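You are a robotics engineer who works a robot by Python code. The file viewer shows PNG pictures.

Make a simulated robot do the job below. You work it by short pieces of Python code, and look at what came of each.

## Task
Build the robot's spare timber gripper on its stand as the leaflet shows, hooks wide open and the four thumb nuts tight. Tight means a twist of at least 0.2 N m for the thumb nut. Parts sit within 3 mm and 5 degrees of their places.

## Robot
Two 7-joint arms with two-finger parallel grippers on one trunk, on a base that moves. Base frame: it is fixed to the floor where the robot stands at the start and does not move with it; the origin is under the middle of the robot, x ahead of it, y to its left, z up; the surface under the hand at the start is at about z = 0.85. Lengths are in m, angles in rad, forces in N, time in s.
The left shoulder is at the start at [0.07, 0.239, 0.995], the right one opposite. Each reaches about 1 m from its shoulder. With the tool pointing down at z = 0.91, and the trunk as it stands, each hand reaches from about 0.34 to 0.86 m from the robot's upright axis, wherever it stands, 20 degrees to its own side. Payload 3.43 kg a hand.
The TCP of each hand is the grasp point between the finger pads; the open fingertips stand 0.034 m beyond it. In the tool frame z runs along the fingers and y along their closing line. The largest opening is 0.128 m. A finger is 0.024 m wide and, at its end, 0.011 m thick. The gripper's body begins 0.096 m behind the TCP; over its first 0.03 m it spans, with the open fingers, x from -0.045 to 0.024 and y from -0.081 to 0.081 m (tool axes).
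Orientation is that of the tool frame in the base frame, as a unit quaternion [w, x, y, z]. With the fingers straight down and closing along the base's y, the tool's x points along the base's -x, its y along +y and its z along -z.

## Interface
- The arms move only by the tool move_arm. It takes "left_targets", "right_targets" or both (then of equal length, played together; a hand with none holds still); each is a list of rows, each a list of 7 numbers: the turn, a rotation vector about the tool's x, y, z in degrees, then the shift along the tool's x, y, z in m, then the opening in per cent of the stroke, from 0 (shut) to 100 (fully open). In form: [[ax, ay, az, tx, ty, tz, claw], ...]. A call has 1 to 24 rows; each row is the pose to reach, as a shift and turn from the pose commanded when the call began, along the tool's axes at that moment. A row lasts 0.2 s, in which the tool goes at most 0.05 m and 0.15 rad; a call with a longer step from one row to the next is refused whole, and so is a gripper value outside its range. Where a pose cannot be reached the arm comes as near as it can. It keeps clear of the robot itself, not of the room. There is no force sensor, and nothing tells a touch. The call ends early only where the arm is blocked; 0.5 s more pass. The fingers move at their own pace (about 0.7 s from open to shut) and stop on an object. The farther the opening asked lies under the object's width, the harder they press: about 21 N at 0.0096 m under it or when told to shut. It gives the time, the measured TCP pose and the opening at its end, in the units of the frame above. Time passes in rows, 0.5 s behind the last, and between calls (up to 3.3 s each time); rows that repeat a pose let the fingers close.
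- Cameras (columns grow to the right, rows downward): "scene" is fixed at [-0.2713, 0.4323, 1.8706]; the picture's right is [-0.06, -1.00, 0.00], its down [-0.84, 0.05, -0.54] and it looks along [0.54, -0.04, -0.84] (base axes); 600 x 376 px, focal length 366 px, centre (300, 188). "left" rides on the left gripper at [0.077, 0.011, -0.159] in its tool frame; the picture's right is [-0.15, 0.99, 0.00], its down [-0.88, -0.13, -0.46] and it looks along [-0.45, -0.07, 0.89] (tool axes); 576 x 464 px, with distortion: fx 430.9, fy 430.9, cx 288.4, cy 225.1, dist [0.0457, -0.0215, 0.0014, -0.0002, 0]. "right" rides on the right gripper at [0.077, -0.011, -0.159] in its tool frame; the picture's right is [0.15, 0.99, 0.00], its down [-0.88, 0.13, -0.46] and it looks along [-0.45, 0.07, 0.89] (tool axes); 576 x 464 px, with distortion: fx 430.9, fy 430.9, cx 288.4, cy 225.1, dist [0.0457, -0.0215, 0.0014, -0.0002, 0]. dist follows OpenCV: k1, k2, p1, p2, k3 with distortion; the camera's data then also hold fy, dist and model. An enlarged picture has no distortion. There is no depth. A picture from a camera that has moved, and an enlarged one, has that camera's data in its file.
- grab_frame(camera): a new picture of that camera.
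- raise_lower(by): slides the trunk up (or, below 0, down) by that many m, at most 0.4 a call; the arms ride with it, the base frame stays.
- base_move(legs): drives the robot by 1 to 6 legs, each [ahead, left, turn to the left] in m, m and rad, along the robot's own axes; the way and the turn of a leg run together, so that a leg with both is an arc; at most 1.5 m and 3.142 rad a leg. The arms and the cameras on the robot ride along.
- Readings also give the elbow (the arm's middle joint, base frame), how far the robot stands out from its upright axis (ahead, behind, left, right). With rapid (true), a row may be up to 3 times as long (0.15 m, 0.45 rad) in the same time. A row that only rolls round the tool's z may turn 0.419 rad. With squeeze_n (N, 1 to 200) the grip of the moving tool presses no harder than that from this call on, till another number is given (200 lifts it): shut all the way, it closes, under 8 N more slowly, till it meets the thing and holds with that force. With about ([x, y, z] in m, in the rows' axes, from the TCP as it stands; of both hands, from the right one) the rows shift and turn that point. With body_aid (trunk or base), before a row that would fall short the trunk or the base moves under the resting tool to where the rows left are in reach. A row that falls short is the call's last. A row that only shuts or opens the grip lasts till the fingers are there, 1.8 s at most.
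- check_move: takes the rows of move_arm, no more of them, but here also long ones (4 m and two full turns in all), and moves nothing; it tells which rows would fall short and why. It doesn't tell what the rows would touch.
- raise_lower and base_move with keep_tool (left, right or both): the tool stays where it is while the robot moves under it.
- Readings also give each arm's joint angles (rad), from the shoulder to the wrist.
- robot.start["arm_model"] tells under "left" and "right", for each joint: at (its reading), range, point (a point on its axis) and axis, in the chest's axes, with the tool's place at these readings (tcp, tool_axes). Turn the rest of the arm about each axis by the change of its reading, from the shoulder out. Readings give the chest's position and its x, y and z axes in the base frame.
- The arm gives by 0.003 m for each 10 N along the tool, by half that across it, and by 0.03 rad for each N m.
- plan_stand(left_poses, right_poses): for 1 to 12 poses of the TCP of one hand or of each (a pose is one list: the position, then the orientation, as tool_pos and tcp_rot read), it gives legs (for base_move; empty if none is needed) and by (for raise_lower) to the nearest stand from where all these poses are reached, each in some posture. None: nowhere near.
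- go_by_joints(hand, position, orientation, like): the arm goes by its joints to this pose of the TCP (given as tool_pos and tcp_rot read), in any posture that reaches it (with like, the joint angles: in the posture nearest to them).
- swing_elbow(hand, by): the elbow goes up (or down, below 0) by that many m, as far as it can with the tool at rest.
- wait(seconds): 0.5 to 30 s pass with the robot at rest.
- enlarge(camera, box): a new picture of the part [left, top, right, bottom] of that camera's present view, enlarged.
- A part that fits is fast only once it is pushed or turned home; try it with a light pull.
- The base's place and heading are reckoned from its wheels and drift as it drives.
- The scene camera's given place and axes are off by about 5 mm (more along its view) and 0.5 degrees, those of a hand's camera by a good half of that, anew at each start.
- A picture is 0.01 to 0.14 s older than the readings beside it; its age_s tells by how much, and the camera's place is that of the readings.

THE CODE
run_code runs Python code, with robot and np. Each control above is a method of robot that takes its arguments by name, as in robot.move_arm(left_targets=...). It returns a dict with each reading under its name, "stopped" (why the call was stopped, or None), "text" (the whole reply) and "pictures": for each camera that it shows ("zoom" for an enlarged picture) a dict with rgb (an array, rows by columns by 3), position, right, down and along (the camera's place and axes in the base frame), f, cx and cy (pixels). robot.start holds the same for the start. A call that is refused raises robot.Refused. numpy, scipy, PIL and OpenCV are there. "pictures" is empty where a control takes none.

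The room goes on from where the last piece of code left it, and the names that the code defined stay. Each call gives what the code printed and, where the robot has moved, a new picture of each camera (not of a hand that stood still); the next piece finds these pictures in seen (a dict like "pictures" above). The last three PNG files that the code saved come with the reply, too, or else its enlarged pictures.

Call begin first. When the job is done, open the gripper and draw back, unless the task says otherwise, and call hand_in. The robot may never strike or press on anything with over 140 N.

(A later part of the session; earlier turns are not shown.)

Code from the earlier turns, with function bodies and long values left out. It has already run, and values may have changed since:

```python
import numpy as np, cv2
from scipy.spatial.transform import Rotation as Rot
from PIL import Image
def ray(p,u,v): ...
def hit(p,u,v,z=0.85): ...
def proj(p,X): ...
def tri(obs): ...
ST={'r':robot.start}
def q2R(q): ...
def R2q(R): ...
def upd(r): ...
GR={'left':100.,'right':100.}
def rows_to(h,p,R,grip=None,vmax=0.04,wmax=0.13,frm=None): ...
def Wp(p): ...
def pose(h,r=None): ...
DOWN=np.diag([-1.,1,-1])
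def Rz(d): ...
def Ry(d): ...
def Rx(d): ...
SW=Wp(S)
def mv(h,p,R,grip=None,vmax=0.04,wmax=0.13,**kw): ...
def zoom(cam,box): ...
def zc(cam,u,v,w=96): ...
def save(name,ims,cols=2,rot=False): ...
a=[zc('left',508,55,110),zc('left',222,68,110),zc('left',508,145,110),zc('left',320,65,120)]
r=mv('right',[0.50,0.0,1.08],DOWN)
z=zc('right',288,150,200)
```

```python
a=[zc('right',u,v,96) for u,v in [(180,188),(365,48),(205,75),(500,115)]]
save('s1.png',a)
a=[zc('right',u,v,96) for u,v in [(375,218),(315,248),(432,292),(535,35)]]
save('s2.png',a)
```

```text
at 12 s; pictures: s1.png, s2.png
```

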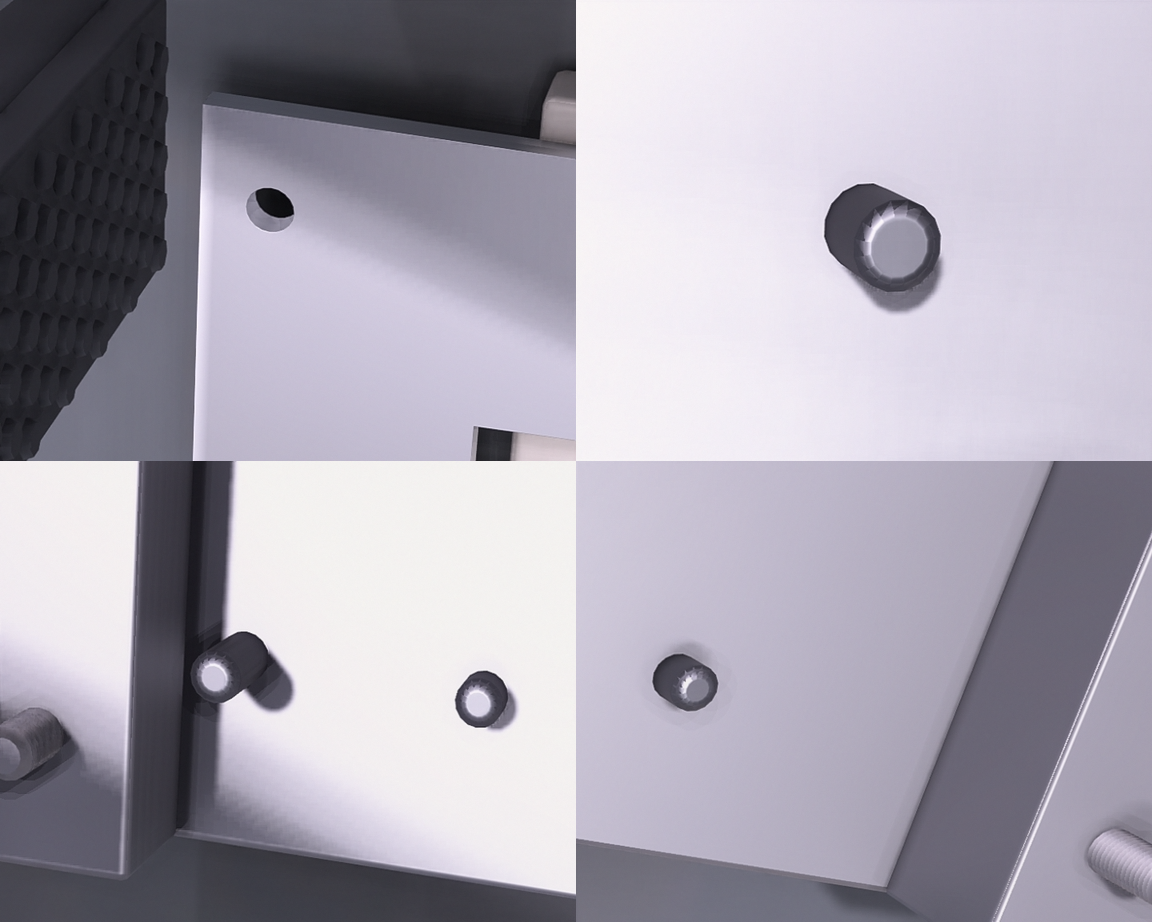

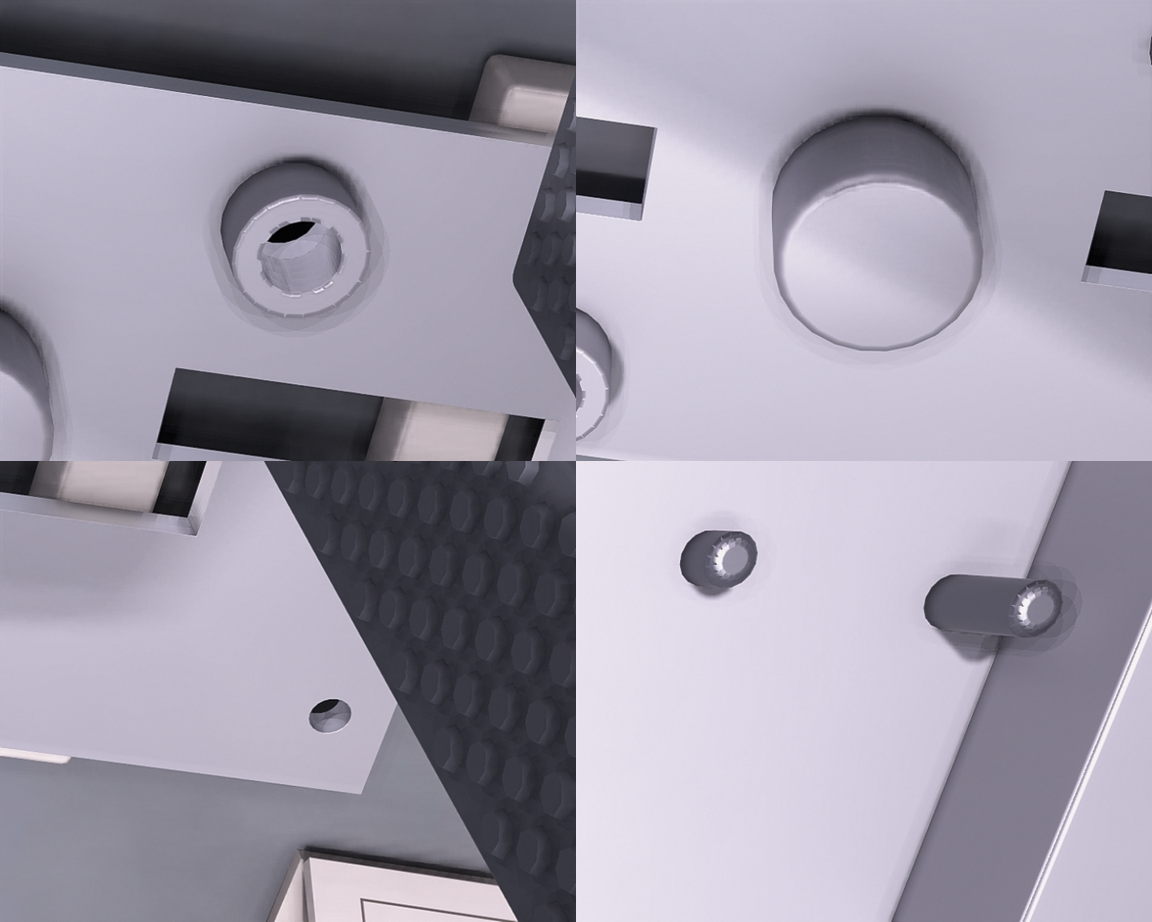

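```python
from scipy.optimize import least_squares
from scipy import ndimage as ndi
CAL={'left':np.zeros(6),'right':np.zeros(6),'scene':np.zeros(6)}
def corr(p,d=None):
    q=dict(p)
    if 'raw' not in q: q['raw']=(np.array(p['position']),np.stack([p['right'],p['down'],p['along']],1))
    o,R=q['raw']; U_,_,V_=np.linalg.svd(R); R=U_@V_
    d=CAL[q['cam']] if d is None else d
    q['position']=o+R@d[:3]; R=R@Rot.from_rotvec(d[3:6]).as_matrix()
    q['right'],q['down'],q['along']=R[:,0],R[:,1],R[:,2]
    return q
def snap(cam):
    r=robot.grab_frame(camera=cam); p=Wp(r['pictures'][cam]); p['cam']=cam; return corr(p)
def zoom(cam,box):
    p=Wp(robot.enlarge(camera=cam,box=[int(round(b)) for b in box])['pictures']['zoom']);p['cam']=cam;return corr(p)
def zat(p,X,w=96):
    u,v=proj(p,X)[0]; return zc(p['cam'],u,v,w)
def circ(c,r,n=48,ax=(0,0,1),a0=0,a1=360):
    ax=np.array(ax,float);e1=np.cross([0,1,0],ax) if abs(ax[1])<0.9 else np.cross(ax,[0,0,1]);e1/=np.linalg.norm(e1);e2=np.cross(ax,e1)
    a=np.radians(np.linspace(a0,a1,n,endpoint=False))[:,None]
    return np.array(c)+r*(np.cos(a)*e1+np.sin(a)*e2),-np.sin(a)*e1+np.cos(a)*e2
def seg(a,b,n=20):
    a=np.array(a,float);b=np.array(b,float);t=np.linspace(0.04,0.96,n)[:,None]
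    return a+(b-a)*t,np.tile((b-a)/np.linalg.norm(b-a),(n,1))
def cat(*m): return np.concatenate([a for a,b in m]),np.concatenate([b for a,b in m])
def fimg(p):
    if 'fl' not in p: p['fl']=ndi.gaussian_filter(np.sqrt(p['rgb'].astype(np.float32))*16,(0.8,0.8,0))
    return p['fl']
def search(p,P,T,rng,thr=1.0):
    uv=proj(p,P);t=proj(p,P+1e-4*T)-uv;t/=np.linalg.norm(t,axis=1)[:,None]+1e-12;n=np.stack([t[:,1],-t[:,0]],1)
    s=np.arange(-rng-1,rng+1.01,0.5);im=fimg(p);H,W_=im.shape[:2]
    prof=0
    for k in (-1.5,0,1.5):
        q=uv[:,None,:]+n[:,None,:]*s[None,:,None]+k*t[:,None,:]
        prof=prof+np.stack([ndi.map_coordinates(im[...,c],[q[...,1]-.5,q[...,0]-.5],order=1,mode='nearest') for c in range(3)],-1)/3
    g=np.linalg.norm(prof[:,2:]-prof[:,:-2],axis=-1);s=s[1:-1]
    pk=np.zeros_like(g,bool);pk[:,1:-1]=(g[:,1:-1]>=g[:,:-2])&(g[:,1:-1]>=g[:,2:])
    sc=np.where(pk,np.sqrt(g)*np.exp(-0.5*(s/rng)**2),0);i=np.clip(sc.argmax(1),1,len(s)-2);a=np.arange(len(P))
    y0,y1,y2=g[a,i-1],g[a,i],g[a,i+1];off=s[i]+0.5*np.clip(0.5*(y0-y2)/(y0-2*y1+y2-1e-9),-1,1)
    ok=(sc.max(1)>0)&(y1>thr)&(uv[:,0]>3)&(uv[:,0]<W_-3)&(uv[:,1]>3)&(uv[:,1]<H-3)
    return uv+n*off[:,None],n,ok
def fit(model,x0,views,rngs=(12,6,3,2),prior=None,thr=2.0):
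    x=np.array(x0,float);x0=x.copy()
    for rng in rngs:
        D=[(p,)+search(p,*model(x,p),rng,thr) for p in views]
        def res(x):
            r=[(((proj(p,model(x,p)[0])-e)*n).sum(1))[ok] for p,e,n,ok in D]
            r.append((x-x0)/(np.array(prior) if prior is not None else 1.0))
            return np.concatenate(r)
        s=least_squares(res,x,loss='cauchy',f_scale=max(0.5,rng/4),x_scale='jac');x=s.x
    r=s.fun[:-len(x)];tot=sum(int(((lambda uv:(uv[:,0]>0)&(uv[:,0]<p['rgb'].shape[1])&(uv[:,1]>0)&(uv[:,1]<p['rgb'].shape[0]))(proj(p,model(x,p)[0]))).sum()) for p in views)
    return x,(float(np.median(abs(r))) if len(r) else 9,float((abs(r)<1).sum()/max(tot,1)))
def draw(p,P,col=(0,255,0),im=None,rad=1):
    im=p['rgb'].copy() if im is None else im
    for u,v in proj(p,P):
        if abs(u)<5000 and abs(v)<5000: cv2.circle(im,(int(round((u-.5)*16)),int(round((v-.5)*16))),int(rad*12),col,-1,cv2.LINE_AA,4)
    return im
SW['cam']='scene'
pr=snap('right')
print(tri([(pr,370,50),(SW,253+311/4.615,167.3+175/4.615)]))
print(tri([(pr,177,184),(SW,210+478/4.615,142.3+95/4.615)]))
print(tri([(pr,174,261),(SW,210+394/4.615,142.3+36/4.615)]))
z=zc('right',180,188);print(z['f'],z['cx'],z['cy'],z['position'],pr['position'],z['along'],pr['along'])
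c=hit(z,271,210,0.865)
x,q=fit(lambda x,p:circ([x[0],x[1],0.865],x[2]),[c[0],c[1],0.0035],[z]);print(x,q)
save('s1.png',[draw(z,circ([x[0],x[1],0.865],x[2])[0])])
```

```text
(array([0.4362, 0.0438, 0.9176]), [6.612873253739695, 1.4154187700224095])
(array([ 0.5758, -0.0939,  0.8696]), [4.529144806021659, 1.197529601899157])
(array([ 0.6541, -0.091 ,  0.878 ]), [3.8649353643366497, 1.0542345427295035])
2548.0 925.9 449.5 [ 0.4212 -0.0139  1.2402] [ 0.4212 -0.0139  1.2402] [ 0.4471  0.0655 -0.8921] [ 0.4471  0.0655 -0.8921]
[ 0.5828 -0.0948  0.0037] (0.14116705586935518, 1.0)
at 12 s; pictures: s1.png
```

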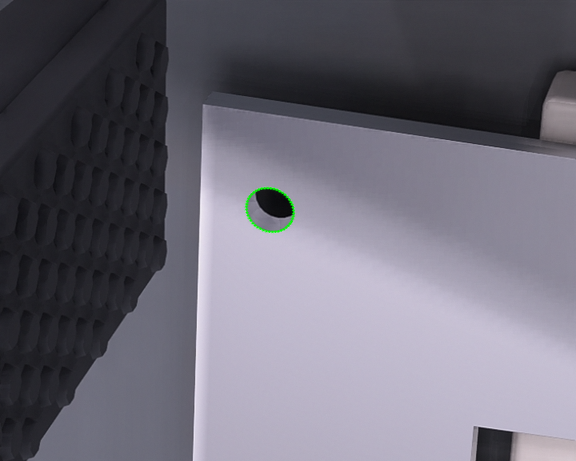

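```python
def mv(h,p,R,grip=None,vmax=0.04,wmax=0.13,**kw):
    for it in range(6):
        rows=rows_to(h,p,R,grip,vmax,wmax)
        if grip is not None: GR[h]=grip
        r=upd(robot.move_arm(**{h+'_targets':rows[:24]},**kw))
        if len(rows)<=24 or r.get('stopped'): break
    return r
NOM={}
for h in ('left','right'):
    s=1 if h=='left' else -1
    p=snap(h);t,R=pose(h);NOM[h]=(R.T@(p['raw'][0]-t),R.T@p['raw'][1]);print(NOM[h])
def lookpose(h,X,R,dist,u=295,v=130):
    t,Rc=NOM[h];d=np.array([(u-288.4)/430.9,(v-225.1)/430.9,1]);d/=np.linalg.norm(d)
    return np.array(X)-R@(t+Rc@d*dist)
def coarse(p,P,T,srch):
    im=fimg(p);uv=proj(p,P);t=proj(p,P+1e-4*T)-uv;t/=np.linalg.norm(t,axis=1)[:,None]+1e-12;n=np.stack([t[:,1],-t[:,0]],1)
    if 'gx' not in p:
        g=ndi.gaussian_filter(im.mean(2),1.0);p['gy'],p['gx']=np.gradient(g)
    H,W_=im.shape[:2];o=np.arange(-srch,srch+1);sc=np.zeros((len(o),len(o)))
    for (u,v),nn in zip(uv,n):
        U=np.clip(int(u)+o,0,W_-1);V=np.clip(int(v)+o,0,H-1);gx=p['gx'][np.ix_(V,U)];gy=p['gy'][np.ix_(V,U)]
        sc+=np.minimum(np.maximum(abs(gx*nn[0]+gy*nn[1])-abs(gx*nn[1]-gy*nn[0]),0),3)
    i,j=np.unravel_index(sc.argmax(),sc.shape);return np.array([o[j],o[i]]),sc.max()/len(P)
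def findcirc(z,c,r,srch=80):
    best=None
    for rr in (r*0.95,r,r*1.05):
        d,s=coarse(z,*circ(c,rr),srch)
        if best is None or s>best[1]: best=(d,s,rr)
    c=hit(z,*(proj(z,c)[0]+best[0]),c[2])
    x,q=fit(lambda x,p:circ([x[0],x[1],c[2]],x[2]),[c[0],c[1],best[2]],[z],rngs=(4,3,2))
    return np.array([x[0],x[1],c[2]]),x[2],q
zc_=0.868
HC=[hit(pr,177,184,zc_),hit(pr,174,261,zc_),hit(pr,439,296,zc_)];HC.append(HC[0]+HC[2]-HC[1]);HC=np.array(HC);print(HC)
OBS={'left':[],'right':[]}
def calview(h,pts,rad=0.0036):
    p=snap(h);out=[]
    for k,X in enumerate(pts):
        u,v=proj(p,X)[0]
        if not(15<u<560 and 15<v<300): continue
        z=zat(p,X);c,r,q=findcirc(z,X,rad)
        if q[1]>0.75:
            uv=proj(z,c)[0];zz={a:b for a,b in z.items() if a not in('rgb','fl','gx','gy')}
            OBS[h].append((VID[0],k,zz,uv));out.append((k,np.round((c-X)[:2]*1e3,1).tolist(),round(r*1e3,2)))
    VID[0]+=1
    print(h,np.round(pose(h)[0],3),out)
VID=[0]
C=HC.mean(0)
for yaw,tilt,dist,X in [(0,0,0.42,C),(50,0,0.42,C),(0,15,0.42,C),(0,-20,0.40,C),(-50,0,0.42,C),(-100,0,0.42,C)]:
    R=Rz(yaw)@Ry(tilt)@DOWN;p=lookpose('right',X,R,dist);assert p[2]>1.02
    r=mv('right',p,R);calview('right',HC)
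```

```text
(array([ 0.076 ,  0.0114, -0.1589]), array([[-0.1478, -0.8803, -0.4508],
       [ 0.9891, -0.1322, -0.0662],
       [-0.0013, -0.4557,  0.8902]]))
(array([ 0.0771, -0.0113, -0.1593]), array([[ 0.1452, -0.881 , -0.4503],
       [ 0.9893,  0.1289,  0.0668],
       [-0.0007, -0.4553,  0.8903]]))
[[ 0.581  -0.0943  0.868 ]
 [ 0.6649 -0.0945  0.868 ]
 [ 0.6664  0.1819  0.868 ]
 [ 0.5825  0.1821  0.868 ]]
right [0.598 0.033 1.115] [(0, [2.0, 1.5], np.float64(3.67)), (3, [2.2, 1.9], np.float64(3.68))]
right [0.615 0.019 1.116] [(2, [-2.6, 0.6], np.float64(3.64)), (3, [-2.1, 1.1], np.float64(3.65))]
right [0.647 0.027 1.113] [(0, [0.6, 1.7], np.float64(3.7)), (1, [0.3, 1.1], np.float64(3.69)), (2, [1.4, 1.6], np.float64(3.66)), (3, [1.6, 2.2], np.float64(3.67))]
right [0.523 0.034 1.072] [(0, [3.4, 1.0], np.float64(3.7)), (3, [3.6, 2.7], np.float64(3.69))]
right [0.601 0.06  1.116] [(0, [1.7, -2.9], np.float64(3.68)), (1, [1.3, -3.4], np.float64(3.67)), (2, [2.0, -3.4], np.float64(3.68))]
right [0.618 0.071 1.115] [(0, [0.3, -4.6], np.float64(3.69)), (1, [-0.0, -4.9], np.float64(3.69))]
at 25 s; pictures: scene, right, 083_zoom.png, 086_zoom.png, 087_zoom.png
```

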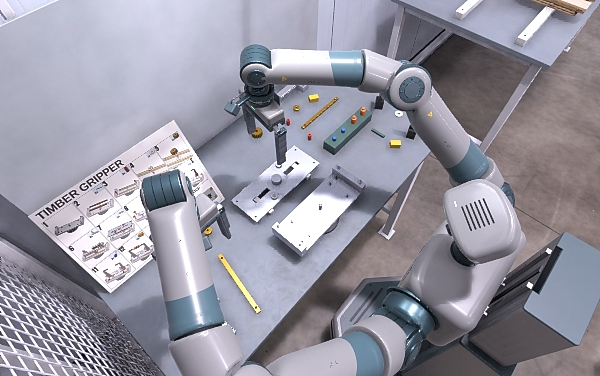

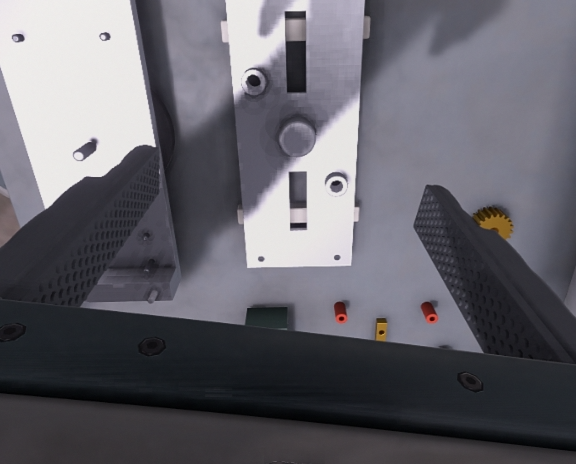

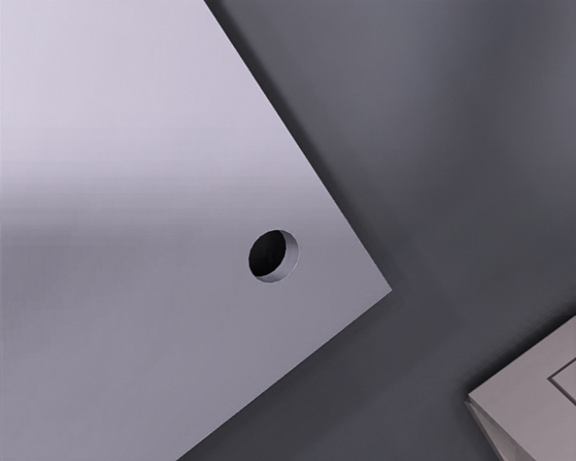

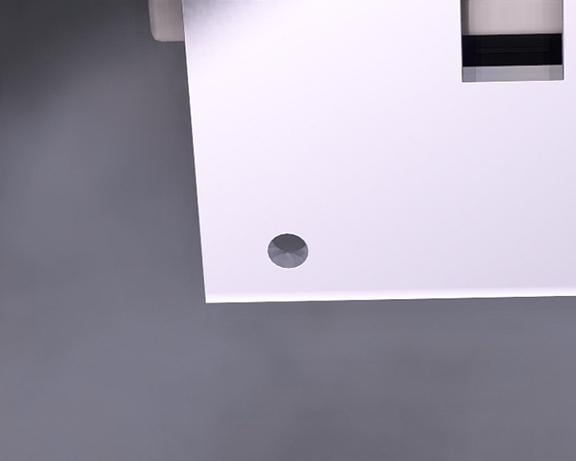

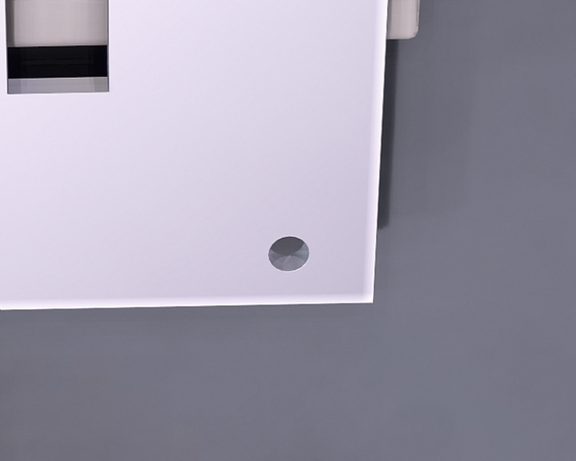

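```python
def nopic(): Image.fromarray(np.zeros((4,4,3),np.uint8)).save('n.png')
for yaw,tilt,roll,dist,X in [(-150,0,0,0.38,HC[0]),(-90,0,0,0.29,HC[1]),(-45,10,0,0.29,HC[1]),(0,0,0,0.28,HC[1]),(0,0,20,0.33,HC[1]),(0,0,-20,0.33,HC[1]),(60,0,0,0.29,HC[1]),(0,-25,0,0.33,HC[1]),(0,0,0,0.30,HC[2]),(-60,0,0,0.31,HC[3])]:
    R=Rz(yaw)@Rx(roll)@Ry(tilt)@DOWN;p=lookpose('right',X,R,dist);assert p[2]>0.97,p
    r=mv('right',p,R);calview('right',HC)
def bundle(hs,npts=4,P0=None,show=True):
    P0=HC if P0 is None else P0
    def un(x): return {h:x[6*i:6*i+6] for i,h in enumerate(hs)},x[6*len(hs):].reshape(-1,3)
    def res(x):
        d,P=un(x);r=[]
        for h in hs:
            for vid,k,z,uv in OBS[h]:
                q=corr(z,d[h]);dep=(P[k]-q['position'])@q['along']
                r+=list((proj(q,P[k])[0]-uv)/z['f']*dep*1e3)
        return np.array(r)
    s=least_squares(res,np.concatenate([np.zeros(6*len(hs)),P0.ravel()]),x_scale=1e-3)
    d,P=un(s.x);J=s.jac;sig=np.sqrt((s.fun**2).sum()/(len(s.fun)-len(s.x)));sd=np.sqrt(np.diag(np.linalg.pinv(J.T@J)))*sig
    print('rms mm',sig,{h:v*1e3 for h,v in d.items()},'sd',sd[:6*len(hs)]*1e3);print(P)
    if show:
        i=0
        for h in hs:
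            for vid,k,z,uv in OBS[h]: print((vid,k),np.round(s.fun[i:i+2],2),end=' ');i+=2
    return d,P
d,P=bundle(['right']);nopic()
```

```text
right [ 0.591 -0.077  1.076] [(0, [-2.5, -6.6], np.float64(3.69)), (1, [-2.7, -7.0], np.float64(3.72))]
right [ 0.659 -0.102  0.989] [(0, [2.3, -3.6], np.float64(3.7)), (1, [1.8, -4.1], np.float64(3.71))]
right [ 0.68  -0.115  0.986] [(0, [1.0, -2.6], np.float64(3.7))]
right [ 0.673 -0.099  0.979] [(1, [1.1, -0.7], np.float64(3.7))]
right [ 0.661 -0.154  1.017] [(1, [0.3, 1.1], np.float64(3.7)), (2, [1.0, 3.4], np.float64(3.69))]
right [ 0.66  -0.045  1.021] [(1, [-0.0, -1.1], np.float64(3.66))]
right [ 0.67  -0.084  0.994] [(0, [-2.4, -0.2], np.float64(3.71)), (1, [-2.9, -0.6], np.float64(3.68))]
right [ 0.594 -0.102  1.01 ] [(0, [3.8, -1.8], np.float64(3.74)), (1, [3.5, -2.2], np.float64(3.69))]
right [0.667 0.173 1.   ] [(2, [1.4, 2.4], np.float64(3.68))]
right [0.577 0.18  1.009] [(2, [3.3, -3.9], np.float64(3.69)), (3, [3.4, -3.4], np.float64(3.7))]
rms mm 0.9986459435699679 {'right': array([-2.5791,  0.6908, -6.4561,  3.1228,  0.0221,  2.0152])} sd [1.231  1.3101 1.5041 2.7634 3.0523 2.8318]
[[ 0.5792 -0.097   0.8714]
 [ 0.6633 -0.0979  0.8708]
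 [ 0.6652  0.1796  0.8732]
 [ 0.5817  0.1807  0.8733]]
(0, 0) [-0.73 -0.88] (0, 3) [-0.7  -0.32] (1, 2) [-0.1   1.56] (1, 3) [-0.12  1.68] (2, 0) [-0.07 -0.83] (2, 1) [ 0.04 -0.89] (2, 2) [ 0.22 -1.7 ] (2, 3) [ 0.1  -1.45] (3, 0) [-0.61 -0.65] (3, 3) [-1.2   0.45] (4, 0) [0.98 0.27] (4, 1) [1.16 0.21] (4, 2) [0.74 0.1 ] (5, 0) [0.7 0.6] (5, 1) [0.67 0.4 ] (6, 0) [-0.26 -0.24] (6, 1) [-0.32 -0.06] (7, 0) [-0.73  1.28] (7, 1) [-0.9   1.18] (8, 0) [1.18 0.52] (9, 1) [ 0.09 -0.72] (10, 1) [-0.64  0.52] (10, 2) [-0.38  0.69] (11, 1) [-0.48  0.24] (12, 0) [-0.54  0.98] (12, 1) [-0.41  0.59] (13, 0) [ 1.9  -0.62] (13, 1) [ 1.74 -0.62] (14, 2) [-1.81 -0.19] (15, 2) [ 0.05 -1.09] (15, 3) [ 0.42 -1.01]
at 47 s; pictures: scene, right
```

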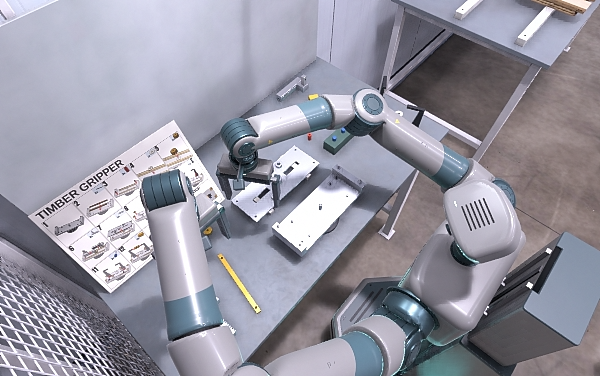

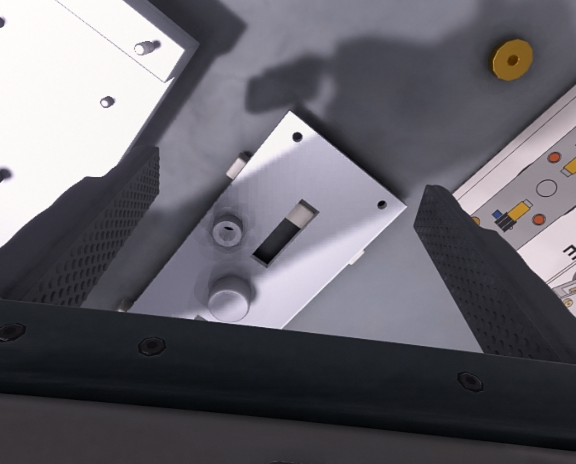

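```python
CAL['right']=d['right'].copy();HC=P.copy()
R=DOWN;p0=lookpose('right',HC[3]*0.5+HC[2]*0.5,R,0.31);mv('right',p0,R)
def appar(h,X,rad=0.00368):
    p=snap(h);z=zat(p,X);c,r,q=findcirc(z,X,rad);return c
for k,dv in enumerate([(0,0,0),(0,0,0),(10,0,0),(0,0,0),(-10,0,0),(0,0,0),(0,10,0),(0,0,0),(0,-10,0),(0,0,0),(0,0,10),(0,0,0),(0,0,-10),(0,0,0),(1,0,0),(2,0,0),(3,0,0),(2,0,0),(1,0,0),(0,0,0)]):
    r=mv('right',p0+np.array(dv)*1e-3,R);t,RR=pose('right')
    print(dv,np.round((t-p0)*1e3,2),np.round(Rot.from_matrix(RR@R.T).as_rotvec()*1e3,1),np.round((appar('right',HC[3])-HC[3])[:2]*1e3,2),r['right_joint angles'])
nopic()
```

```text
(0, 0, 0) [-0.43  0.92  1.44] [-1.1  2.6 -3.2] [ 0.07 -0.35] [1.976, -0.267, -1.485, 0.766, -1.274, 1.827, -2.056]
(0, 0, 0) [-0.36 -1.84 -0.86] [ 4.8 -4.1 -3.2] [1.24 0.56] [1.972, -0.257, -1.485, 0.789, -1.278, 1.817, -2.046]
(10, 0, 0) [10.1   0.71  0.14] [-1.5 -3.7  2.3] [0.39 0.36] [1.974, -0.295, -1.496, 0.695, -1.29, 1.833, -2.112]
(0, 0, 0) [-0.36  0.28 -0.36] [0.  0.  3.1] [-0.34 -0.06] [1.974, -0.267, -1.485, 0.768, -1.278, 1.824, -2.061]
(-10, 0, 0) [-9.56  1.13  1.14] [0.8 1.8 3.1] [ 0.74 -0.38] [1.976, -0.244, -1.477, 0.833, -1.269, 1.819, -2.018]
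(0, 0, 0) [ 0.34 -0.99 -1.26] [ 2.3  5.5 -4. ] [0.66 0.45] [1.97, -0.262, -1.484, 0.778, -1.276, 1.826, -2.049]
(0, 10, 0) [-1.57 10.25 -1.36] [-3.1 -7.4 -4. ] [0.05 0.9 ] [1.977, -0.295, -1.487, 0.733, -1.285, 1.824, -2.063]
(0, 0, 0) [ 0.63 -1.27  2.04] [2.6 1.1 3.1] [-0.5  -0.39] [1.974, -0.267, -1.484, 0.761, -1.281, 1.827, -2.066]
(0, -10, 0) [-0.08 -9.48 -0.26] [2.6 1.1 3.1] [ 0.5  -0.71] [1.969, -0.236, -1.482, 0.815, -1.279, 1.82, -2.044]
(0, 0, 0) [ 0.98 -1.35 -0.56] [-7.1 -1.4 -7.7] [0.   0.21] [1.974, -0.271, -1.485, 0.764, -1.283, 1.829, -2.053]
(0, 0, 10) [0.77 2.26 9.64] [ 3.7 -1.5  3.1] [0.79 1.09] [1.986, -0.279, -1.477, 0.737, -1.278, 1.838, -2.077]
(0, 0, 0) [-0.15  0.49 -0.46] [-3.2  7.8  3.1] [0.64 1.38] [1.972, -0.269, -1.48, 0.761, -1.279, 1.834, -2.065]
(0, 0, -10) [-2.48 -1.56 -9.46] [-1.2 -8.2 -5.8] [-0.99  0.4 ] [1.96, -0.248, -1.487, 0.822, -1.288, 1.81, -2.023]
(0, 0, 0) [ 0.84 -0.64  0.44] [2.6 1.1 3.1] [-1.09 -0.02] [1.972, -0.267, -1.48, 0.764, -1.283, 1.829, -2.065]
(1, 0, 0) [2.54 0.92 0.04] [2.6 1.1 3.1] [ 1.33 -0.79] [1.972, -0.271, -1.48, 0.759, -1.283, 1.829, -2.068]
(2, 0, 0) [ 0.13 -0.21 -0.86] [ 0.8  1.8 -1.4] [-0.29  0.55] [1.972, -0.271, -1.482, 0.757, -1.283, 1.829, -2.061]
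(3, 0, 0) [ 3.17 -0.57  0.94] [-0.3  4.5 -4. ] [-0.36 -0.6 ] [1.972, -0.278, -1.484, 0.737, -1.285, 1.833, -2.075]
(2, 0, 0) [ 2.89  0.71 -0.36] [-9.7 -2.5  3.1] [-0.31 -0.71] [1.974, -0.281, -1.487, 0.738, -1.29, 1.834, -2.08]
(1, 0, 0) [ 1.26 -0.21  2.04] [ 3.7 -1.5  3.1] [0.63 0.44] [1.972, -0.267, -1.48, 0.766, -1.285, 1.824, -2.065]
(0, 0, 0) [-0.36  0.56 -0.16] [ 2.9 -3.4 -3.2] [-0.3   0.49] [1.97, -0.264, -1.48, 0.78, -1.285, 1.822, -2.047]
at 64 s; pictures: scene, right
```

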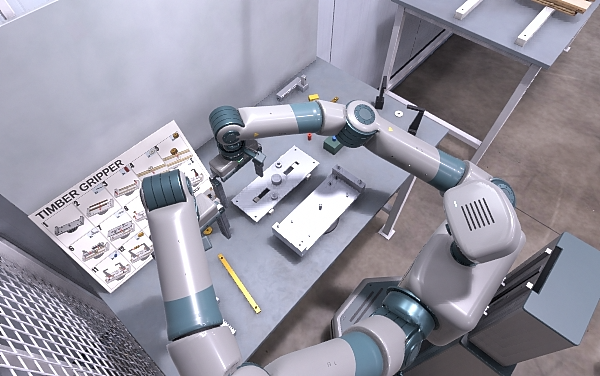

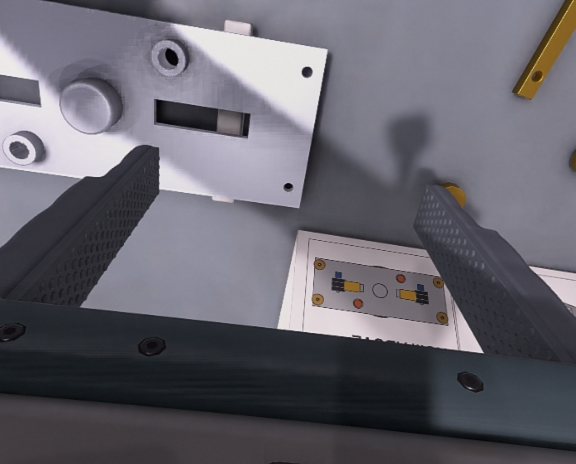

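```python
def raw(h,dW=(0,0,0),n=1,Rc=DOWN):
    t=Rc.T@np.array(dW,float)
    return upd(robot.move_arm(**{h+'_targets':[[0,0,0]+list(map(float,t*min(k,1)))+[GR[h]] for k in range(1,n+1)]}))
pref=snap('right');cur=np.zeros(3);t0,R0=pose('right')
def withpose(z,pref,dv):
    q=dict(z);q['raw']=(pref['raw'][0]+dv,pref['raw'][1]);return corr(q)
for k,dv in enumerate([(0,0,0),(0,0,0),(10,0,0),(0,0,0),(-10,0,0),(0,0,0),(0,10,0),(0,0,0),(0,-10,0),(0,0,0),(0,0,10),(0,0,0),(0,0,-10),(0,0,0),(.5,0,0),(1,0,0),(1.5,0,0),(2,0,0),(1.5,0,0),(1,0,0),(.5,0,0),(0,0,0),(0,.5,0),(0,1,0),(0,1.5,0),(0,1,0),(0,.5,0),(0,0,0)]):
    dv=np.array(dv)*1e-3;r=raw('right',dv-cur);cur=dv;t,RR=pose('right')
    p=snap('right');o=[]
    z=zat(p,HC[3]);c,_,q=findcirc(z,HC[3],0.00368);c2=hit(withpose(z,pref,dv),*proj(z,c)[0],c[2])
    print(dv*1e3,'rd',np.round((t-t0-dv)*1e3,2),np.round(Rot.from_matrix(p['raw'][1]@pref['raw'][1].T).as_rotvec()*1e3,1),'app rd',np.round((c-HC[3])[:2]*1e3,2),'app cmd',np.round((c2-HC[3])[:2]*1e3,2))
nopic()
```

```text
[0. 0. 0.] rd [-0.07 -0.07 -0.1 ] [-0.1  0.4 -0.5] app rd [-0.26  0.49] app cmd [-0.2   0.46]
[0. 0. 0.] rd [-0.07 -0.07 -0.1 ] [ 0.   0.6 -0.5] app rd [-0.31  0.54] app cmd [-0.2   0.49]
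[10.  0.  0.] rd [ 0.61  0.42 -0.1 ] [-0.2  0.2  0.8] app rd [ 0.66 -0.1 ] app cmd [-0.46  0.04]
[0. 0. 0.] rd [ 0.42  0.71 -1.  ] [-0.7 -2.9  1.4] app rd [0.31 0.43] app cmd [-1.26 -0.15]
[-10.   0.   0.] rd [-0.04  0.57 -1.8 ] [-0.1 -4.6 -0.9] app rd [ 1.2  -0.78] app cmd [-0.93  0.5 ]
[0. 0. 0.] rd [ 0.07 -0.49 -1.7 ] [-0.4  0.6 -1.2] app rd [ 0.96 -0.66] app cmd [0.12 0.78]
[ 0. 10.  0.] rd [ 0.49  0.11 -1.1 ] [-2.5 -1.3 -1.2] app rd [0.3  0.08] app cmd [-0.46  0.6 ]
[0. 0. 0.] rd [ 1.34  0.07 -1.3 ] [-1.4 -2.3 -1.3] app rd [ 0.57 -1.48] app cmd [-0.77  0.26]
[  0. -10.   0.] rd [ 0.42  1.66 -0.8 ] [-1.7 -0.4  1. ] app rd [-0.32  0.36] app cmd [-0.3  0.1]
[0. 0. 0.] rd [ 0.    0.99 -2.3 ] [-2.8 -0.8  1.1] app rd [ 0.36 -0.79] app cmd [0.1 0.3]
[ 0.  0. 10.] rd [-0.92 -0.07 -0.6 ] [ 0.1 -1.3 -0.8] app rd [-0.29  0.16] app cmd [0.12 0.33]
[0. 0. 0.] rd [ 0.49  0.35 -0.6 ] [ 0.4 -0.  -0.8] app rd [0.29 0.88] app cmd [-0.03  0.36]
[  0.   0. -10.] rd [-0.35  0.21 -2.  ] [-2.3 -1.6 -1.1] app rd [ 1.23 -1.23] app cmd [-0.38  1.15]
[0. 0. 0.] rd [ 0.78 -0.07 -0.7 ] [-0.  -0.6 -1.3] app rd [ 0.26 -0.51] app cmd [-0.62  0.55]
[0.5 0.  0. ] rd [ 0.07  0.14 -0.3 ] [-0.  -0.8 -1.4] app rd [ 0.3  -0.53] app cmd [-0.04  0.37]
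[1. 0. 0.] rd [ 0.63 -0.07 -2.6 ] [ 0.6 -1.4  0.1] app rd [0.02 0.78] app cmd [-0.83  0.53]
[1.5 0.  0. ] rd [-0.3  -0.07 -2.3 ] [ 0.6 -1.6  0.2] app rd [0.07 0.77] app cmd [0.13 0.57]
[2. 0. 0.] rd [ 0.33  0.35 -1.2 ] [-0.3 -0.5 -1.8] app rd [ 0.13 -0.97] app cmd [-1.08  0.52]
[1.5 0.  0. ] rd [ 1.05 -0.14 -1.4 ] [-0.   0.2 -1.1] app rd [ 0.61 -0.22] app cmd [-0.76  0.28]
[1. 0. 0.] rd [ 0.84 -0.71 -1.9 ] [ 0.7 -1.4  0.8] app rd [-1.45 -0.55] app cmd [-0.33  0.78]
[0.5 0.  0. ] rd [ 1.41 -0.78 -1.9 ] [ 0.9 -0.9  0.5] app rd [-1.93 -0.66] app cmd [-1.25  0.55]
[0. 0. 0.] rd [ 0.14 -0.28 -1.5 ] [-0.9 -2.2 -1.3] app rd [0.84 0.86] app cmd [-0.63  0.24]
[0.  0.5 0. ] rd [ 0.   -0.64 -1.4 ] [-0.7 -2.3 -1.1] app rd [0.33 0.64] app cmd [-0.96  0.4 ]
[0. 1. 0.] rd [ 0.   -1.14 -1.3 ] [-0.7 -2.4 -1. ] app rd [0.83 0.82] app cmd [-0.5   1.06]
[0.  1.5 0. ] rd [ 0.35  0.41 -0.4 ] [-0.1 -0.3 -1.1] app rd [-0.52  0.32] app cmd [-0.47  0.12]
[0. 1. 0.] rd [ 0.21  0.77 -0.4 ] [ 0.1 -0.6 -1. ] app rd [-0.43  0.39] app cmd [-0.2  -0.23]
[0.  0.5 0. ] rd [ 0.85 -0.22 -0.6 ] [ 0.6 -2.9 -0.4] app rd [0.61 1.03] app cmd [-0.72 -0.1 ]
[0. 0. 0.] rd [-0.14  0.57 -2.8 ] [-0.9 -1.  -1. ] app rd [ 0.06 -0.87] app cmd [-0.12  0.22]
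at 78 s; pictures: scene
```

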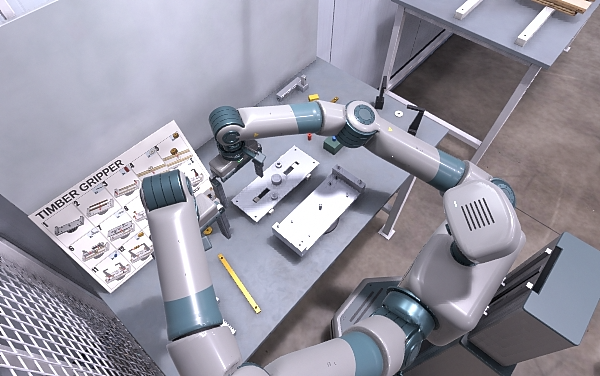

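```python
import time
CMD={};NB={}
def reset(h): CMD[h]=pose(h);NB[h]=1
for h in ('left','right'): reset(h)
def blend(h):
    NB[h]=min(NB[h]+1,12);g=1/NB[h];p,R=CMD[h];t,Rm=pose(h)
    if np.linalg.norm(t-p)>0.006: print('far from cmd',h,(t-p)*1e3);return
    CMD[h]=(p+g*(t-p),Rot.from_rotvec(g*Rot.from_matrix(Rm@R.T).as_rotvec()).as_matrix()@R)
class Stop(Exception): pass
def play(h,poses,grips=None,free=True,**kw):
    grips=[GR[h]]*len(poses) if grips is None else grips
    for i in range(0,len(poses),24):
        p0,R0=CMD[h];ch=poses[i:i+24]
        rows=[list(map(float,Rot.from_matrix(R0.T@R).as_rotvec(degrees=True)))+list(map(float,R0.T@(p-p0)))+[float(g)] for (p,R),g in zip(ch,grips[i:i+24])]
        r=upd(robot.move_arm(**{h+'_targets':rows},**kw));GR[h]=grips[i:i+24][-1]
        if r.get('stopped'):
            reset(h);print(r['text']);raise Stop(r['stopped'])
        CMD[h]=(np.array(ch[-1][0],float),ch[-1][1])
    if free: blend(h)
    return r
def interp(a,b,vmax=0.04,wmax=0.13):
    (p0,R0),(p,R)=a,b;p=np.array(p,float);rv=Rot.from_matrix(R0.T@R).as_rotvec()
    n=int(max(1,np.ceil(np.linalg.norm(p-p0)/vmax-1e-6),np.ceil(np.linalg.norm(rv)/wmax)))
    return [(p0+(p-p0)*k/n,R0@Rot.from_rotvec(rv*k/n).as_matrix()) for k in range(1,n+1)]
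def go(h,p,R=None,grip=None,vmax=0.04,wmax=0.13,free=True,hold=0,**kw):
    R=CMD[h][1] if R is None else R
    P=interp(CMD[h],(p,R),vmax,wmax);P+=[P[-1]]*hold
    return play(h,P,None if grip is None else [grip]*len(P),free,**kw)
def rel(h,d=(0,0,0),dR=np.eye(3),free=False,about=None,**kw):
    p,R=CMD[h];p2=p+np.array(d,float)
    if about is not None: p2=p2+(np.array(about)-p)-dR@(np.array(about)-p)
    return go(h,p2,dR@R,free=free,**kw)
def dev(h):
    t,R=pose(h);return np.round((t-CMD[h][0])*1e3,1),np.round(Rot.from_matrix(R@CMD[h][1].T).as_rotvec()*1e3,1)
def zat(p,X,w=96):
    u,v=proj(p,X)[0];z=zc(p['cam'],u,v,w);z['raw']=p['raw'];z['cmd']=p.get('cmd');return corr(z)
_snap=snap
def snap(cam):
    p=_snap(cam);p['cmd']=CMD.get(cam);return p
rng_=np.random.default_rng(1);t0=time.time()
def calrun(h,specs):
    for yaw,tilt,roll,dist,X,v in specs:
        R=Rz(yaw)@Rx(roll)@Ry(tilt)@DOWN;p=lookpose(h,X,R,dist,v=v);assert p[2]>0.965,p
        go(h,p,R);calview(h,HC)
M01=(HC[0]+HC[1])/2
sp=[]
for yaw in [30,65,30,0,-30,-60,-90,-120,-150,-175,-150,-120,-90,-60,-30,0]:
    sp.append((yaw,rng_.uniform(-8,8),rng_.uniform(-8,8),rng_.uniform(0.29,0.31),HC[1]*0.8+HC[0]*0.2,130))
    sp.append((yaw,rng_.uniform(-8,8),rng_.uniform(-8,8),rng_.uniform(0.33,0.42),M01,rng_.uniform(90,200)))
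import io,contextlib
with contextlib.redirect_stdout(io.StringIO()) as f: calrun('right',sp)
print([l for l in f.getvalue().split('\n') if 'far' in l or 'STOP' in l]);print(time.time()-t0,len(OBS['right']))
d,P=bundle(['right'],show=False);nopic()
```

```text
['far from cmd right [-16.4723  -4.2904  18.5245]', 'far from cmd right [-13.9891  11.5769   6.791 ]', 'far from cmd right [-9.5466  3.7553  4.1821]', 'far from cmd right [-10.4062  18.0808   6.0789]', 'far from cmd right [-8.2185  7.501   5.4279]', 'far from cmd right [-12.9985   8.8983   5.8747]', 'far from cmd right [-10.6708   8.877    4.3345]', 'far from cmd right [-2.6729 23.0997  4.0965]', 'far from cmd right [-10.8497   1.0748   5.2612]', 'far from cmd right [ 4.0578 14.5767  4.0365]', 'far from cmd right [-10.2587   5.0131   6.5977]', 'far from cmd right [-7.3653 13.7455  4.7492]', 'far from cmd right [-10.6027   7.0822   4.3369]', 'far from cmd right [-4.7207 12.141   4.7092]', 'far from cmd right [-5.7093  9.2787  4.2755]', 'far from cmd right [-7.0095  6.0722  5.2907]', 'far from cmd right [-6.1235  6.5308  3.1489]', 'far from cmd right [-2.9931 -6.9593  4.0293]', 'far from cmd right [-7.8617  2.5271  4.9288]', 'far from cmd right [-1.9619  6.0771  4.2723]', 'far from cmd right [-8.5484  9.7635  5.0075]', 'far from cmd right [-9.1188 10.8155  5.7751]', 'far from cmd right [-11.9294   2.5896   4.0452]', 'far from cmd right [ 2.9047 10.7153  2.9337]', 'far from cmd right [-7.9545  4.6036  4.128 ]', 'far from cmd right [-2.0156 14.1555  2.5559]', 'far from cmd right [-10.7028   6.3237   4.9909]', 'far from cmd right [-5.8801 23.5816  5.135 ]', 'far from cmd right [-9.3728  3.8363  6.1766]', 'far from cmd right [-6.0103  1.165   3.7991]']
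137.9434311389923 86
rms mm 0.7786810671344381 {'right': array([-1.7731, -0.7258, -5.6948,  0.1055, -1.5101,  2.7277])} sd [0.6507 0.6964 0.8431 1.6219 1.7035 1.7857]
[[ 0.5792 -0.0966  0.8706]
 [ 0.6634 -0.0976  0.8705]
 [ 0.6654  0.1798  0.8725]
 [ 0.582   0.1808  0.8728]]
at 121 s; pictures: scene, right
```

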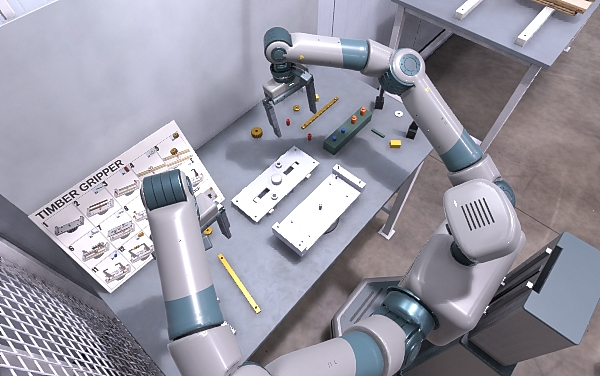

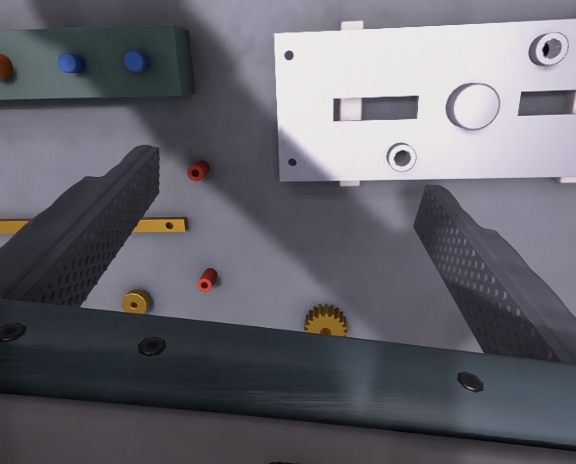

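```python
print(dev('right'));print(ST['r']['text']);print(ST['r'].keys())
ids=sorted(set(o[0] for o in OBS['right'] if o[2].get('cmd') is not None))
for i in ids[:12]:
    z=[o for o in OBS['right'] if o[0]==i][0][2];t,Rc=NOM['right'];Rt=z['raw'][1]@Rc.T;pt=z['raw'][0]-Rt@t
    print(i,np.round((pt-z['cmd'][0])*1e3,1),np.round(Rot.from_matrix(Rt@z['cmd'][1].T).as_rotvec()*1e3,1))
```

```text
(array([-6. ,  1.2,  3.8]), array([ -20.1,    0.8, -184.3]))
time: 120.8
left_tool_pos: [0.0726, 0.6352, 1.1202]
left_tcp_rot: [0.002, -0.381, 0.925, 0.0]
left_grip_width: 0.1281
left_joint angles: [-0.346, 2.309, 0.742, 1.618, 2.281, -1.758, 0.525]
left_elbow: [-0.2402, 0.5235, 1.2726]
right_tool_pos: [0.524, 0.4014, 1.0587]
right_tcp_rot: [-0.052, -0.292, 0.953, -0.064]
right_grip_width: 0.1278
right_joint angles: [2.117, 0.176, -1.789, 0.991, -0.993, 1.92, -2.131]
right_elbow: [0.5078, 0.1087, 1.2105]
right joints allow a turn about the tool's z of: [5.411, -0.873]
trunk travel left (down, up): [-0.475, 0.465]
robot x, y, heading: [0.0033, -0.0013, 0.781]
stands out: [0.75, 0.299, 0.63, 0.365]
chest position: [0.0021, 0.0023, 0.9958]
chest axes: [[0.7122, 0.702, -0.0039], [-0.702, 0.7122, -0.0009], [0.0022, 0.0034, 1.0]]
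dict_keys(['stopped', 'text', 'time', 'left_tool_pos', 'left_tcp_rot', 'left_grip_width', 'left_joint angles', 'left_elbow', 'right_tool_pos', 'right_tcp_rot', 'right_grip_width', 'right_joint angles', 'right_elbow', "right joints allow a turn about the tool's z of", 'trunk travel left (down, up)', 'robot x, y, heading', 'stands out', 'chest position', 'chest axes', 'pictures'])
16 [-0.2 -0.6  0.8] [ 1.7 -1.7  5.4]
17 [1.3 0.  0.5] [1.3 1.3 0.8]
18 [-15.6  -4.4  18.2] [ -46.    14.7 -177.1]
19 [-13.7  11.1   4.8] [ -20.7   -2.3 -184.2]
20 [-8.9  4.7  4.4] [ -20.5   -1.  -181.6]
21 [-11.4  18.9   3.8] [ -20.7   -4.4 -180.5]
22 [-7.4  5.7  3.5] [ -21.2   -0.6 -184.6]
23 [-12.2   8.1   3.9] [ -19.4   -3.5 -179.6]
24 [-10.3  10.1   3.9] [ -24.2   -3.9 -183.9]
25 [-4.4 22.6  3.6] [ -20.2    0.7 -182.8]
26 [-10.8   1.6   4.1] [ -24.9    0.6 -181.7]
27 [ 3.  14.3  1.6] [ -24.4   -0.2 -186.3]
at 121 s; pictures: none, as the robot has not moved
```

```python
CAL['right']=d['right'].copy();HC=P.copy()
KEYS=('time','left_','right_','trunk','robot x','stands','chest','left joints','right joints')
def extra(r): return [l for l in r['text'].split('\n') if not l.startswith(KEYS)]
def play(h,poses,grips=None,free=True,**kw):
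    grips=[GR[h]]*len(poses) if grips is None else grips
    for i in range(0,len(poses),24):
        p0,R0=CMD[h];ch=poses[i:i+24]
        rows=[list(map(float,Rot.from_matrix(R0.T@R).as_rotvec(degrees=True)))+list(map(float,R0.T@(p-p0)))+[float(g)] for (p,R),g in zip(ch,grips[i:i+24])]
        r=upd(robot.move_arm(**{h+'_targets':rows},**kw));GR[h]=grips[i:i+24][-1]
        CMD[h]=(np.array(ch[-1][0],float),ch[-1][1]);a,b=dev(h);ex=extra(r)
        if ex: print('NOTE',ex)
        if r.get('stopped') or any('short' in l for l in ex) or (free and (np.linalg.norm(a)>7 or np.linalg.norm(b)>35)):
            print('dev',a,b);reset(h);raise Stop(str(r['stopped']))
    if free: blend(h)
    return r
def grip(h,g,**kw):
    r=play(h,[CMD[h]],[g],free=False,**kw);return r[h+'_grip_width']
def gw(w): return 100*w/0.128
def toolcam(h):
    t,Rc=NOM[h];d=CAL[h];return t+Rc@d[:3],Rc@Rot.from_rotvec(d[3:]).as_matrix()
def intool(p):
    q=dict(p);t,Rc=toolcam(p['cam']);q['position']=t;q['right'],q['down'],q['along']=Rc.T;return q
# nominal mounts, exact form: pitch and yaw about the tool's z
acc=[]
reset('right');go('right',[0.62,0.03,1.0],DOWN)
print(grip('right',0))
p=snap('right');pt=intool(p);uv=proj(pt,[0,0,0.034])[0];print(uv)
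z=zc('right',uv[0],uv[1]+10,96);zt=intool(z)
save('s1.png',[draw(zt,[[0,0,0.034],[0.012,0,0.034],[-0.012,0,0.034],[0.012,0.011,0.034],[0.012,-0.011,0.034],[0.012,0,0.02],[0.012,0,0.01]],rad=2)])
```

```text
0.0001
[292.1524 188.9298]
at 124 s; pictures: scene, right, s1.png
```

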